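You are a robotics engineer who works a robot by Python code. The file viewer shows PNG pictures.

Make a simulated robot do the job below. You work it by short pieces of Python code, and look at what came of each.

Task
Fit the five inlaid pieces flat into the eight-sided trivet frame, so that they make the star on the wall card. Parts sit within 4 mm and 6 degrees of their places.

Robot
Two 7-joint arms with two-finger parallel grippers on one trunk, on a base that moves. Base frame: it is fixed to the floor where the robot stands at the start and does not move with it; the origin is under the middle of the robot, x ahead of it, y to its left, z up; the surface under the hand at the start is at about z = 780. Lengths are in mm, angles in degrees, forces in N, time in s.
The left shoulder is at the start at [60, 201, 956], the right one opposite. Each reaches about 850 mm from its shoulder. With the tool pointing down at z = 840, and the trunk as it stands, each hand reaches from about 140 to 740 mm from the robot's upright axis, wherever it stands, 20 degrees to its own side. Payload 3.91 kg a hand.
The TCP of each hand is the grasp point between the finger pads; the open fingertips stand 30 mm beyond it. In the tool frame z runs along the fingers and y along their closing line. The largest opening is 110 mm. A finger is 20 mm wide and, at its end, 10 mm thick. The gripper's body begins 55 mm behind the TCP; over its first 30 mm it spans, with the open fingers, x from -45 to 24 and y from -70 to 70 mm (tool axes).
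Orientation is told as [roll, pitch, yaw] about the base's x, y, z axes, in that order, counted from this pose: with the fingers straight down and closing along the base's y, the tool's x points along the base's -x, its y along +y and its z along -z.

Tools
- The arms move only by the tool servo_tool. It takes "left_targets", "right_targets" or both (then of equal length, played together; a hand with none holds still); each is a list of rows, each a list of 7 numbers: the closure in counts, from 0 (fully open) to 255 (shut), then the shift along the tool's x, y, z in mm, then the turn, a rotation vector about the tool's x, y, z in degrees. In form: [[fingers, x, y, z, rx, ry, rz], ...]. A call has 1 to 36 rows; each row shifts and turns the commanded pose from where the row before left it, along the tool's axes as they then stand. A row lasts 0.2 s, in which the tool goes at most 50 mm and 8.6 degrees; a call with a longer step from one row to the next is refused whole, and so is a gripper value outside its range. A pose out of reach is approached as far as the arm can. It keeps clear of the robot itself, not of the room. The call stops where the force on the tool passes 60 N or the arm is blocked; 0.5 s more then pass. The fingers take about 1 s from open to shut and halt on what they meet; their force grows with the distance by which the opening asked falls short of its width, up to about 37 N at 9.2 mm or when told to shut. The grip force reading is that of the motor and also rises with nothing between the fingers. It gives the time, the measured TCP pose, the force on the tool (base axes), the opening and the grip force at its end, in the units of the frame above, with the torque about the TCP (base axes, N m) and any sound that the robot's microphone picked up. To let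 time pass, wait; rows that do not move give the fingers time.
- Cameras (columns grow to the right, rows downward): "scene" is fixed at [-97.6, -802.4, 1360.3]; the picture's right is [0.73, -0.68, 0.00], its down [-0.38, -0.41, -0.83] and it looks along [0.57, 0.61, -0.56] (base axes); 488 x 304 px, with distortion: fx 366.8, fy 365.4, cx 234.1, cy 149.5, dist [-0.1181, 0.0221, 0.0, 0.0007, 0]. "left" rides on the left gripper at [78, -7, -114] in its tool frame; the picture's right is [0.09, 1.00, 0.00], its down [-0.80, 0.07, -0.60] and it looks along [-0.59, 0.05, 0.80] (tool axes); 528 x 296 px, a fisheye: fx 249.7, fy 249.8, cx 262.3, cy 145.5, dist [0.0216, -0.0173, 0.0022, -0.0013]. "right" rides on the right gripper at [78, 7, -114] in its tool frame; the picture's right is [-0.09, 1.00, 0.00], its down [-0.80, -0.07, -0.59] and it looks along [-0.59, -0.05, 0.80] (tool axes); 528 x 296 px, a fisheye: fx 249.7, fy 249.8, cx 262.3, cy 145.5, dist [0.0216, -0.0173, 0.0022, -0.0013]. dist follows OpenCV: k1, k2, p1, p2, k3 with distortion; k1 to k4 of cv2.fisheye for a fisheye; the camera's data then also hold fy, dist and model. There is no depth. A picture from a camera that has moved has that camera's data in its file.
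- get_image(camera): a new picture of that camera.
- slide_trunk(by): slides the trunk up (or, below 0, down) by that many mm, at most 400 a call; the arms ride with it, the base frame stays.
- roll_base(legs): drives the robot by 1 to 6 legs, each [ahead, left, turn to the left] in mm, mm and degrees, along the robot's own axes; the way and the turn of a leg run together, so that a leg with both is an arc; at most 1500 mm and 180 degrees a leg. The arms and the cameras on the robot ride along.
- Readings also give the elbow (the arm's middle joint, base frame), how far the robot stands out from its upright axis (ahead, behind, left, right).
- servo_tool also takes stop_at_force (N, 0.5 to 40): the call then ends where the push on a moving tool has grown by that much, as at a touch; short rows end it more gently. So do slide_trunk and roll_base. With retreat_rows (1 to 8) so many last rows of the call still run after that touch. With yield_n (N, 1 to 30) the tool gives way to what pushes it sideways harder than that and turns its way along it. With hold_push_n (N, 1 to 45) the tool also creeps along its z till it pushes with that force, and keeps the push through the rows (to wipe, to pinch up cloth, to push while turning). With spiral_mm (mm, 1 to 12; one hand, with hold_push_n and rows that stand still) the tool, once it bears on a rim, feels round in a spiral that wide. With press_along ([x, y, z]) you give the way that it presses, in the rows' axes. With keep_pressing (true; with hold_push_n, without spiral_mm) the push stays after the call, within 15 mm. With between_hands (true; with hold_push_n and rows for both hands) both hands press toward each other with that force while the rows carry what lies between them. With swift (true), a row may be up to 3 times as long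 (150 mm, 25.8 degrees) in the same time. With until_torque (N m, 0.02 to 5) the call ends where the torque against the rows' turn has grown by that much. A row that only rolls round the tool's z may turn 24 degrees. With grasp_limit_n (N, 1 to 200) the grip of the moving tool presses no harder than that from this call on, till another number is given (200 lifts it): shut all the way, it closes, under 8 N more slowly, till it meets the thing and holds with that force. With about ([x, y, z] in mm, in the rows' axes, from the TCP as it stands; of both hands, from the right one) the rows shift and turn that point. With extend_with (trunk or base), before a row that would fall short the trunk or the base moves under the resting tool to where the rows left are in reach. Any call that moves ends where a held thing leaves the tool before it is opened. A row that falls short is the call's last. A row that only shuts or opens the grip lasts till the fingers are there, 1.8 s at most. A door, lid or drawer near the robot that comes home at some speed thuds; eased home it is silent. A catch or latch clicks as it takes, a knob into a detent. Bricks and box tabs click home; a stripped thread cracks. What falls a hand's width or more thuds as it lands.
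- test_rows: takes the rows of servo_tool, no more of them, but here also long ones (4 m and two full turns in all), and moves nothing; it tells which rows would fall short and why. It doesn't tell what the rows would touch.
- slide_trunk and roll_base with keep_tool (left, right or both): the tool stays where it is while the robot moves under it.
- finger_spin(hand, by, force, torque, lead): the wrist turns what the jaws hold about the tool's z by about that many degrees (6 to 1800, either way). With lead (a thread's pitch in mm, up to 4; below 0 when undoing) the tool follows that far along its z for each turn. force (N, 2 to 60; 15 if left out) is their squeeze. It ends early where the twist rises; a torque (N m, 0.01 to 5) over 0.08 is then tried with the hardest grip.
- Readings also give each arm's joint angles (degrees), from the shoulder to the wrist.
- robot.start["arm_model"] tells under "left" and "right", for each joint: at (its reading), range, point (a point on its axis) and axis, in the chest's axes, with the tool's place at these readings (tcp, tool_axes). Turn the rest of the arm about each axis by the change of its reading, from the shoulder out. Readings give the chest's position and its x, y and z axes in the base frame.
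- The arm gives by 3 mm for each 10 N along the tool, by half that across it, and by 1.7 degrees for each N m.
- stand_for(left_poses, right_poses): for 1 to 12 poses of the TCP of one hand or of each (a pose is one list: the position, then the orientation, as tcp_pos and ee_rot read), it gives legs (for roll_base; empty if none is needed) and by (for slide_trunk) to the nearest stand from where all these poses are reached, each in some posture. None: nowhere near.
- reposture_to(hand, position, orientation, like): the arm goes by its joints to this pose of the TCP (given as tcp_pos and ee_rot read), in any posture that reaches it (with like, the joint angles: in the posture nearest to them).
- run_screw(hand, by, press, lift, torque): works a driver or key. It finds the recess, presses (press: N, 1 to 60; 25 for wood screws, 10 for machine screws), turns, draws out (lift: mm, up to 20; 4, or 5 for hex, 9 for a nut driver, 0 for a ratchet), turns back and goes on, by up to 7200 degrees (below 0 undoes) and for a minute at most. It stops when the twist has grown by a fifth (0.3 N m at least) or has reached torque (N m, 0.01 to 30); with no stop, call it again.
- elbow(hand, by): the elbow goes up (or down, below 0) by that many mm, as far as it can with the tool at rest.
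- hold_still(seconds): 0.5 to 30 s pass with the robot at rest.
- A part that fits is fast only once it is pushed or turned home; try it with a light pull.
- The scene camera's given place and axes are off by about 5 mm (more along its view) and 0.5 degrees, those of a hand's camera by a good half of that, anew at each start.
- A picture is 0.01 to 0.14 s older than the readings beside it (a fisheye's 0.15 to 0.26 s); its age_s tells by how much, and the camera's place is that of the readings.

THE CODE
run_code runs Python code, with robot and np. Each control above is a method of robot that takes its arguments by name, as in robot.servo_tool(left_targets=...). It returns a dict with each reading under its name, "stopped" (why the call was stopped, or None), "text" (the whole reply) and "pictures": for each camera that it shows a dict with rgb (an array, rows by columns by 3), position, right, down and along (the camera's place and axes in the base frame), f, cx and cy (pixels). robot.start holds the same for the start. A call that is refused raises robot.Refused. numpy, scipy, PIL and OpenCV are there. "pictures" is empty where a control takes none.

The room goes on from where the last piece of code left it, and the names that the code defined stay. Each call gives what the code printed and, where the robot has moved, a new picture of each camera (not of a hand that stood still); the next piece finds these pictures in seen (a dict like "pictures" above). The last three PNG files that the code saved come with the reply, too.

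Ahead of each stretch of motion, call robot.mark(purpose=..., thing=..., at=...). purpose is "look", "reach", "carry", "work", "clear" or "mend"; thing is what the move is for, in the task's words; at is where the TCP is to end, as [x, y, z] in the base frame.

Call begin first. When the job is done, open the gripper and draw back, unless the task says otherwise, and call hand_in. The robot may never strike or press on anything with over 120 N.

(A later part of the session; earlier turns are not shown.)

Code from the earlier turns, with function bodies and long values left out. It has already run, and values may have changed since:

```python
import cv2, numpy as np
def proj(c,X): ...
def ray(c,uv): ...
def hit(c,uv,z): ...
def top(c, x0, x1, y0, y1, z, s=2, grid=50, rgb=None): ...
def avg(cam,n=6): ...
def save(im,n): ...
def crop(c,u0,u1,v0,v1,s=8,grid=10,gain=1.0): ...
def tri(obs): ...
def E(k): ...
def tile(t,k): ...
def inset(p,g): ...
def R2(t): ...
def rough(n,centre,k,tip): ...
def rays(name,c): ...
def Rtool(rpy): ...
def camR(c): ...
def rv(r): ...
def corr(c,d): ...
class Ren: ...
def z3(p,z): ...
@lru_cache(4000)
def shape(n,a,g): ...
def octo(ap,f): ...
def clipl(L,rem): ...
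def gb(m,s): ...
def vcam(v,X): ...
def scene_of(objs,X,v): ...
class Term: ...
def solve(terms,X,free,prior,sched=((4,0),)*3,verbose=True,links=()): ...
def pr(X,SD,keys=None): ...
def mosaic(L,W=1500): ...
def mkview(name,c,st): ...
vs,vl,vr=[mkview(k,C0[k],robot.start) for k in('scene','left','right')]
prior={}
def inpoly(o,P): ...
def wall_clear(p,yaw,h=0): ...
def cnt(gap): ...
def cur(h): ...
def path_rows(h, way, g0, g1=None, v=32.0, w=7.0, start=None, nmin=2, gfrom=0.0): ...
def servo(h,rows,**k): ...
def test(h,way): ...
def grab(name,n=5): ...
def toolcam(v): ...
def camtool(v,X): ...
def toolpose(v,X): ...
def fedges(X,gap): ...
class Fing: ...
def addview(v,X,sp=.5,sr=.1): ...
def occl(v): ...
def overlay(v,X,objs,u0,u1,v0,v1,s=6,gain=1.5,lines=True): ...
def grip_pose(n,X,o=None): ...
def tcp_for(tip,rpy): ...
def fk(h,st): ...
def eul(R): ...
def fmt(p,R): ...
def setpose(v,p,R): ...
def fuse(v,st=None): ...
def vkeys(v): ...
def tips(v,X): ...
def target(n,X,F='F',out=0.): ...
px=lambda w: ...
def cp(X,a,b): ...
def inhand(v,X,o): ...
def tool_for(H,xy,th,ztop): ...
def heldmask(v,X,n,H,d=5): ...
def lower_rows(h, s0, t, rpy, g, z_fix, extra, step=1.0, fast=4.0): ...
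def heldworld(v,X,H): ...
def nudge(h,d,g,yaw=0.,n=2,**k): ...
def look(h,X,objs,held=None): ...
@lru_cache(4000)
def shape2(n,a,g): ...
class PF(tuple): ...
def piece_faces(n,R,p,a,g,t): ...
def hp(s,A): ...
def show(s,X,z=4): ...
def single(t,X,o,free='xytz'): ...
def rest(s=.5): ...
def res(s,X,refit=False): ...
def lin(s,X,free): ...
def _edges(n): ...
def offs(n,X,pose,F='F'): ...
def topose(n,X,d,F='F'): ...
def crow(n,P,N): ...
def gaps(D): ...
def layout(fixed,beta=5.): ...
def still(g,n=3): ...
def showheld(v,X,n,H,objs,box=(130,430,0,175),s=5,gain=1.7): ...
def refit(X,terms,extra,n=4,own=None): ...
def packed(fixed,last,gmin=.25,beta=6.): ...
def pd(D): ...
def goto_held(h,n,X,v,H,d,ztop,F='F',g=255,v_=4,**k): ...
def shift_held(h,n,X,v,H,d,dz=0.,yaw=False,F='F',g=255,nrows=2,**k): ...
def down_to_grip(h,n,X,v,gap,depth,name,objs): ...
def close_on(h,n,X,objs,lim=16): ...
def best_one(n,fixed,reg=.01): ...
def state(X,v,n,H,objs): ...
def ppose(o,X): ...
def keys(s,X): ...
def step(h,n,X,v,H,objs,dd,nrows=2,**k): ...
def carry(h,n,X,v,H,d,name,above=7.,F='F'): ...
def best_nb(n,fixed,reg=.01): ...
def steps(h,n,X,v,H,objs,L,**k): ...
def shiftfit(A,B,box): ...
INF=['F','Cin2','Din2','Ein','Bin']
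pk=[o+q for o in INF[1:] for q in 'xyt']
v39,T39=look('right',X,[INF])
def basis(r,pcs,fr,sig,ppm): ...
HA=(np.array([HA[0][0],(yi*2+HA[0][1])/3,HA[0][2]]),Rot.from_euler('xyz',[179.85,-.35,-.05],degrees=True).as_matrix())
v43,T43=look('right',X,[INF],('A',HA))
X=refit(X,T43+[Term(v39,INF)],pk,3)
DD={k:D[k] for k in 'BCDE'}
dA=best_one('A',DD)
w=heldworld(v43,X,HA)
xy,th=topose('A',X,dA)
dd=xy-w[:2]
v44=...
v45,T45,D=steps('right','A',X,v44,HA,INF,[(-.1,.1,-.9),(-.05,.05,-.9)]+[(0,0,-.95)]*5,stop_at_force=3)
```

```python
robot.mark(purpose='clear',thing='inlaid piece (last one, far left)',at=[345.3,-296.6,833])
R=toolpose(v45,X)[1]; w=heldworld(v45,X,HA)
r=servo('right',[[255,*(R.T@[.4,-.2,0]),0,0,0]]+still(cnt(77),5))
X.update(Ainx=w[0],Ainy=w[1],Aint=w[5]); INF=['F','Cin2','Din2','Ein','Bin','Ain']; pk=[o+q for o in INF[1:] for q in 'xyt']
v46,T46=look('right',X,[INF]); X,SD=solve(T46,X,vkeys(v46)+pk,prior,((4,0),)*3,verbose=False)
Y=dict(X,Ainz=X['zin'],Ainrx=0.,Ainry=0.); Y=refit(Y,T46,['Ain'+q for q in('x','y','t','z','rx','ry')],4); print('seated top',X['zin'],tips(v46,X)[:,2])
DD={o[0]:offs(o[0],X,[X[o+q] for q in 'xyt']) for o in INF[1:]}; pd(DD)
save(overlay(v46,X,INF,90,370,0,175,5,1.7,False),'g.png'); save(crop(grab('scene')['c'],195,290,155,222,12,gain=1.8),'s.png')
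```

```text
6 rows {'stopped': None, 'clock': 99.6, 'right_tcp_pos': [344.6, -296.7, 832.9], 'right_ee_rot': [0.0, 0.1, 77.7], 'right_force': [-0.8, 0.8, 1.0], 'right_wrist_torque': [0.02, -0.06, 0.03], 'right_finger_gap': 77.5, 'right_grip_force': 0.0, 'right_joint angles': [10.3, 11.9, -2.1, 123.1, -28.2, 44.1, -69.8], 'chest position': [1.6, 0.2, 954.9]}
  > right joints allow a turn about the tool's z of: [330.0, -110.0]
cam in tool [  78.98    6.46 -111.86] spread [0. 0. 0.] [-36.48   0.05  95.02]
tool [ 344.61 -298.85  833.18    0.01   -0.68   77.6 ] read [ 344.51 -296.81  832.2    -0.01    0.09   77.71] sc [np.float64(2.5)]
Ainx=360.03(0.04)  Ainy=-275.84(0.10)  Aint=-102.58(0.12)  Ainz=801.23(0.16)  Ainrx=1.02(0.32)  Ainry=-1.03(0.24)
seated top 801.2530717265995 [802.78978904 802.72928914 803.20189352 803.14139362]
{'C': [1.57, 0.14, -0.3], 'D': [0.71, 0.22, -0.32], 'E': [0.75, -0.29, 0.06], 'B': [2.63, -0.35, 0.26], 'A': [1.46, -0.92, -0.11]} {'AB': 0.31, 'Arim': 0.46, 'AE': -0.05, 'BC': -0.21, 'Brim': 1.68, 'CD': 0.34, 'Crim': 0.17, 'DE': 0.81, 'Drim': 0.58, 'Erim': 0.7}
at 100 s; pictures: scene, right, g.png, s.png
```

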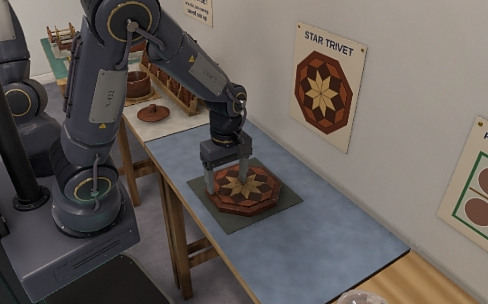

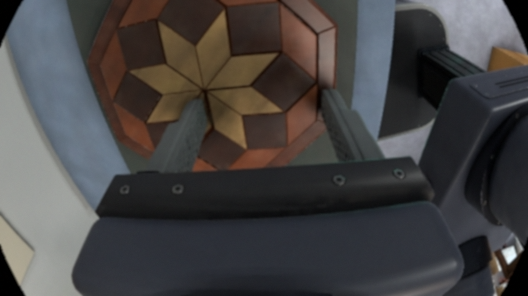

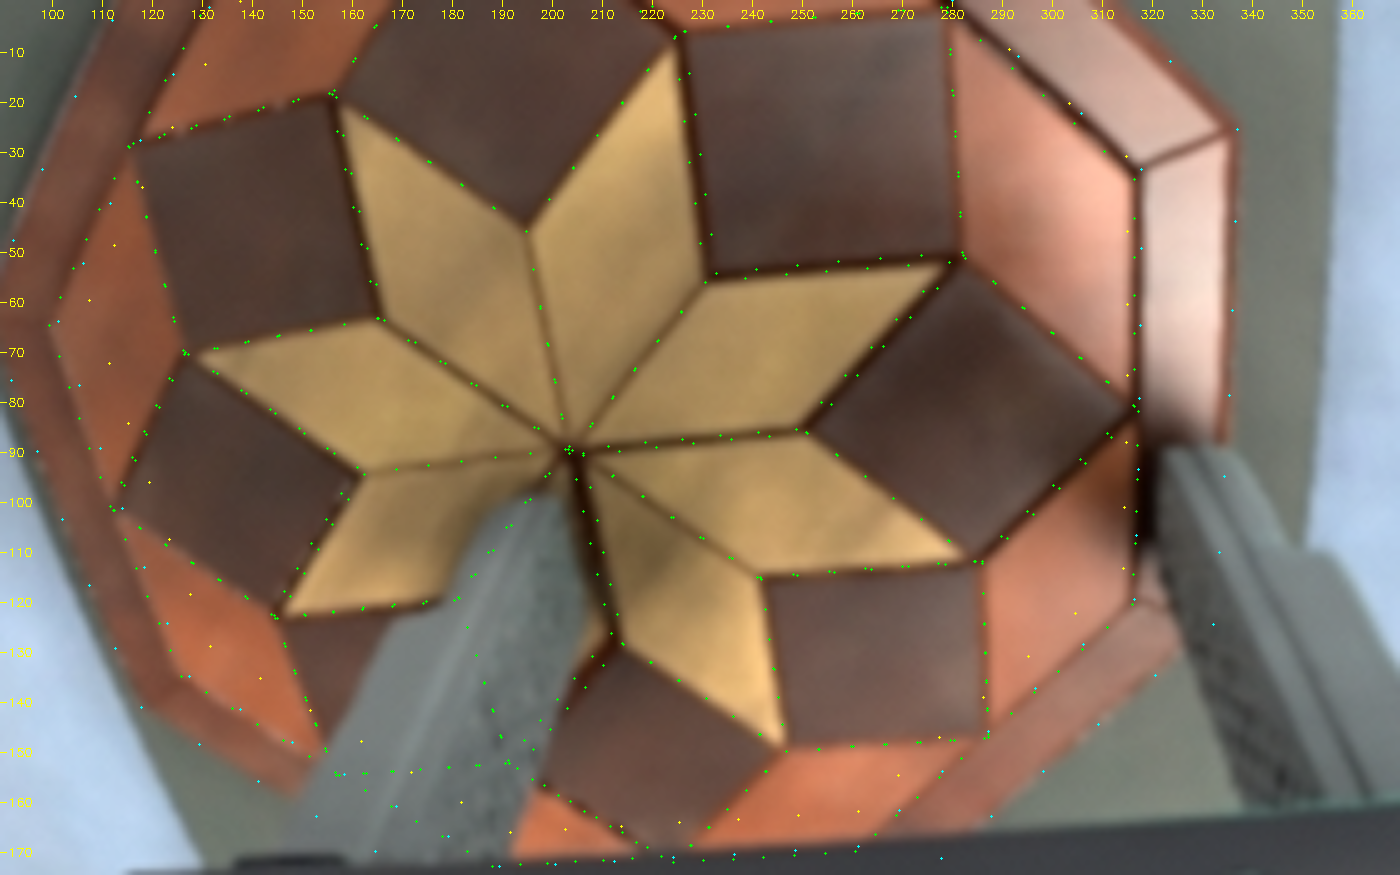

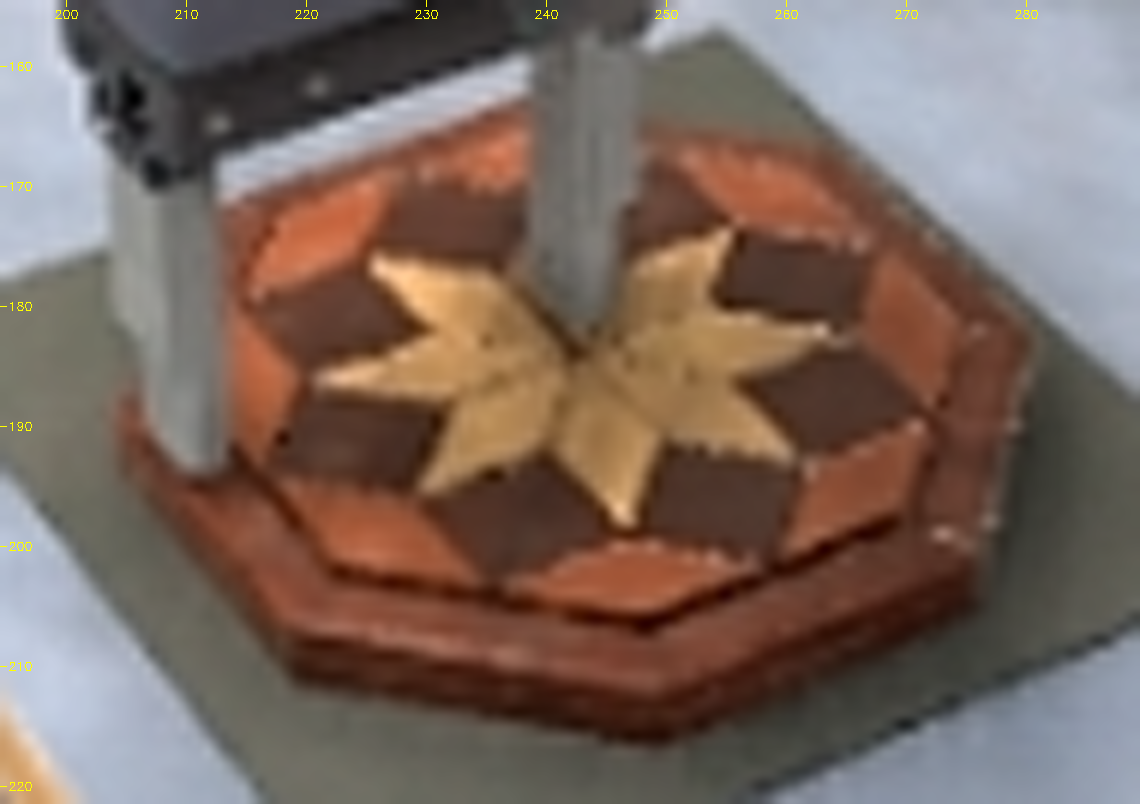

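```python
s0=toolpose(v46,X); e0=eul(s0[1]); t=np.array([368,-356,965.])
robot.mark(purpose='clear',thing='trivet with its five inlaid pieces',at=t.tolist())
r=servo('right',path_rows('right',[(s0[0]+[0,0,22],e0),(t,(0,0,e0[2]))],cnt(77),0,v=26,start=s0,gfrom=.35)+still(0,3))
v47,T47=look('right',X,[INF]); X,SD=solve(T47,X,vkeys(v47)+pk,prior,((4,0),)*3,verbose=False)
pd({o[0]:offs(o[0],X,[X[o+q] for q in 'xyt']) for o in INF[1:]})
save(crop(v47['c'],170,360,0,160,7,gain=1.5),'g.png'); vs3=grab('scene'); save(crop(vs3['c'],195,290,155,222,12,gain=1.8),'s.png')
```

```text
11 rows {'stopped': None, 'clock': 101.9, 'right_tcp_pos': [367.7, -354.6, 965.0], 'right_ee_rot': [-0.4, -0.1, 77.2], 'right_force': [-0.1, 0.0, -0.2], 'right_wrist_torque': [-0.01, 0.0, 0.01], 'right_finger_gap': 110.4, 'right_grip_force': 0.1, 'right_joint angles': [11.0, 2.0, -2.0, 103.5, -20.5, 70.5, -84.1], 'chest position': [1.5, 0.1, 954.9]}
  > right joints allow a turn about the tool's z of: [250.0, -80.0]
cam in tool [  79.8     6.47 -112.79] spread [0. 0. 0.] [-36.5   -0.04  94.96]
tool [ 367.53 -355.25  965.64   -0.14   -0.14   77.48] read [ 367.32 -354.74  964.76   -0.45   -0.13   77.23] sc [np.float64(3.0)]
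{'C': [1.76, 0.26, -0.49], 'D': [0.98, 0.11, -0.37], 'E': [0.93, -0.31, -0.09], 'B': [2.48, 0.33, -0.52], 'A': [1.51, -0.76, 0.11]} {'AB': 1.3, 'Arim': 0.72, 'AE': 0.28, 'BC': 0.24, 'Brim': 1.11, 'CD': 0.43, 'Crim': -0.11, 'DE': 0.84, 'Drim': 0.29, 'Erim': 0.46}
at 102 s; pictures: scene, right, g.png, s.png
```

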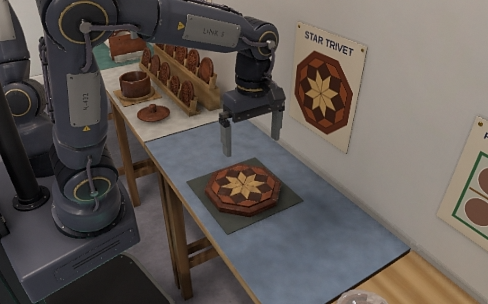

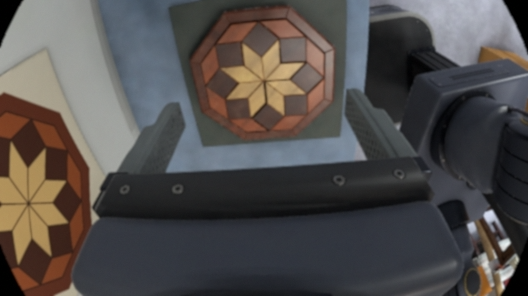

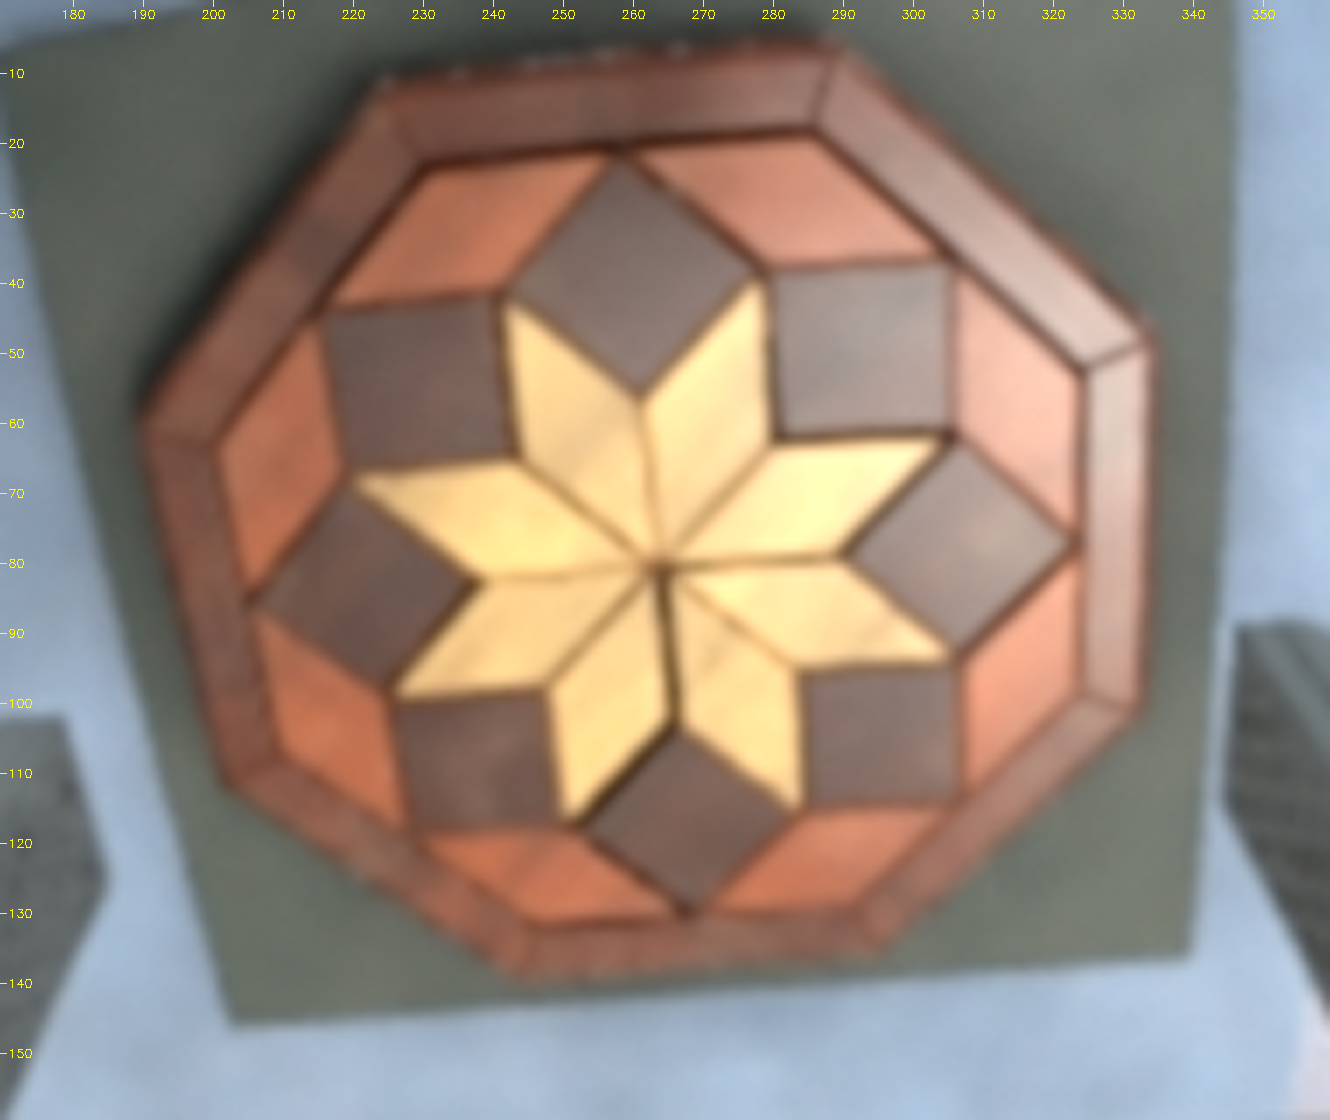

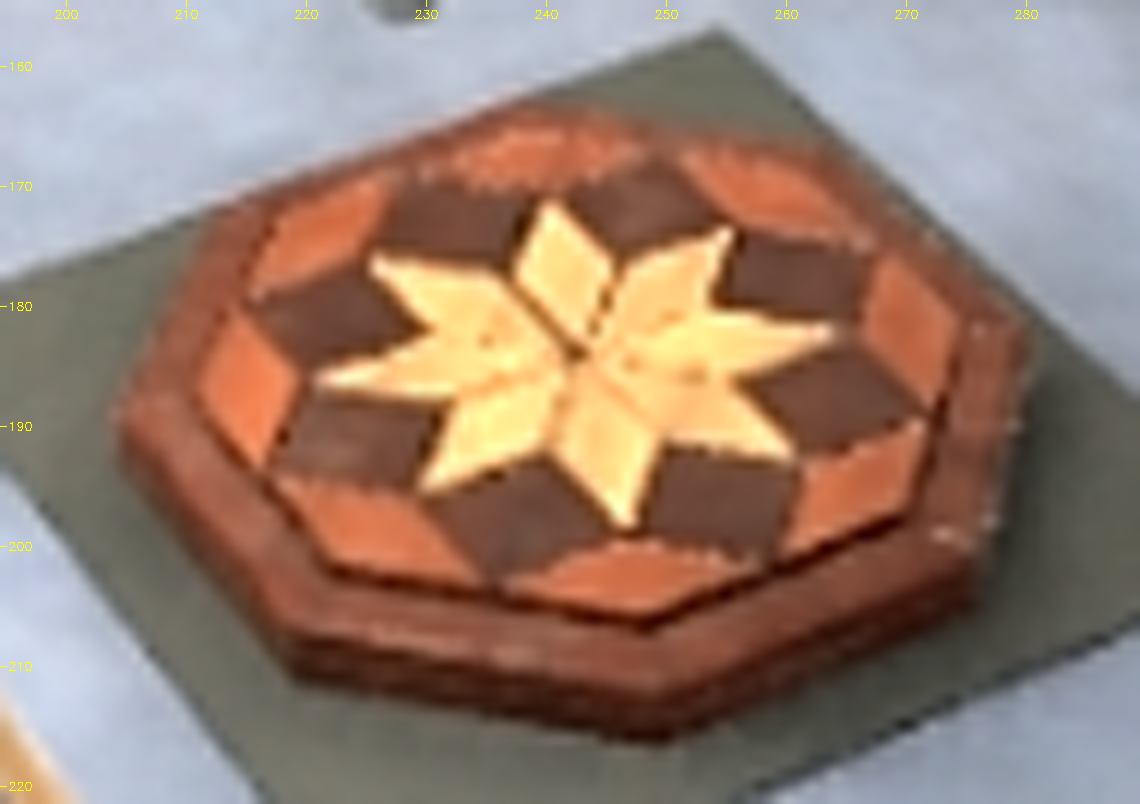

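```python
for i,k in enumerate(vkeys(vs3)): X[k]=0.; prior[k]=(0,3. if i<3 else .3)
Ts=Term(vs3,INF,w=2.)
X,SD=solve([Ts],X,vkeys(vs3),prior,((5,1),)*2+((4,0),)*3,verbose=False)
Y=dict(X); ex=[]
for o in INF[1:]:
    Y.update({o+'z':X['zin'],o+'rx':0.,o+'ry':0.}); ex+=[o+q for q in('x','y','t','z','rx','ry')]
Y,SD=solve([Ts,T47[0]],Y,ex,prior,((4,0),)*4,verbose=False)
for o in INF[1:]:
    d=offs(o[0],Y,[Y[o+q] for q in 'xyt']); print(o[0],'off mm',round(np.hypot(*d[:2]),1),'turn',round(d[2],1),'dz',round(Y[o+'z']-X['zin'],2),'tilt',round(Y[o+'rx'],1),round(Y[o+'ry'],1))
for nm,box in(('frame near',(240,260,211,220)),('frame nl',(212,226,206,214)),('lid',(135,172,102,124)),('pot',(115,160,68,105))): print(nm,shiftfit(vs['c']['rgb'],vs3['c']['rgb'],box))
```

```text
C off mm 1.7 turn -0.4 dz -0.31 tilt -0.4 0.4
D off mm 0.9 turn -0.3 dz -0.32 tilt -0.3 -0.1
E off mm 1.0 turn -0.1 dz 0.06 tilt -0.4 -0.4
B off mm 2.3 turn -0.7 dz -0.53 tilt -0.6 -0.3
A off mm 1.6 turn -0.1 dz -0.15 tilt 0.7 -0.1
frame near [0. 0.]
frame nl [0.36 0.05]
lid [ 0.07 -0.06]
pot [ 0.02 -0.02]
at 102 s; pictures: none, as the robot has not moved
```

Request:
hand_in()

```text
Handed in.
```

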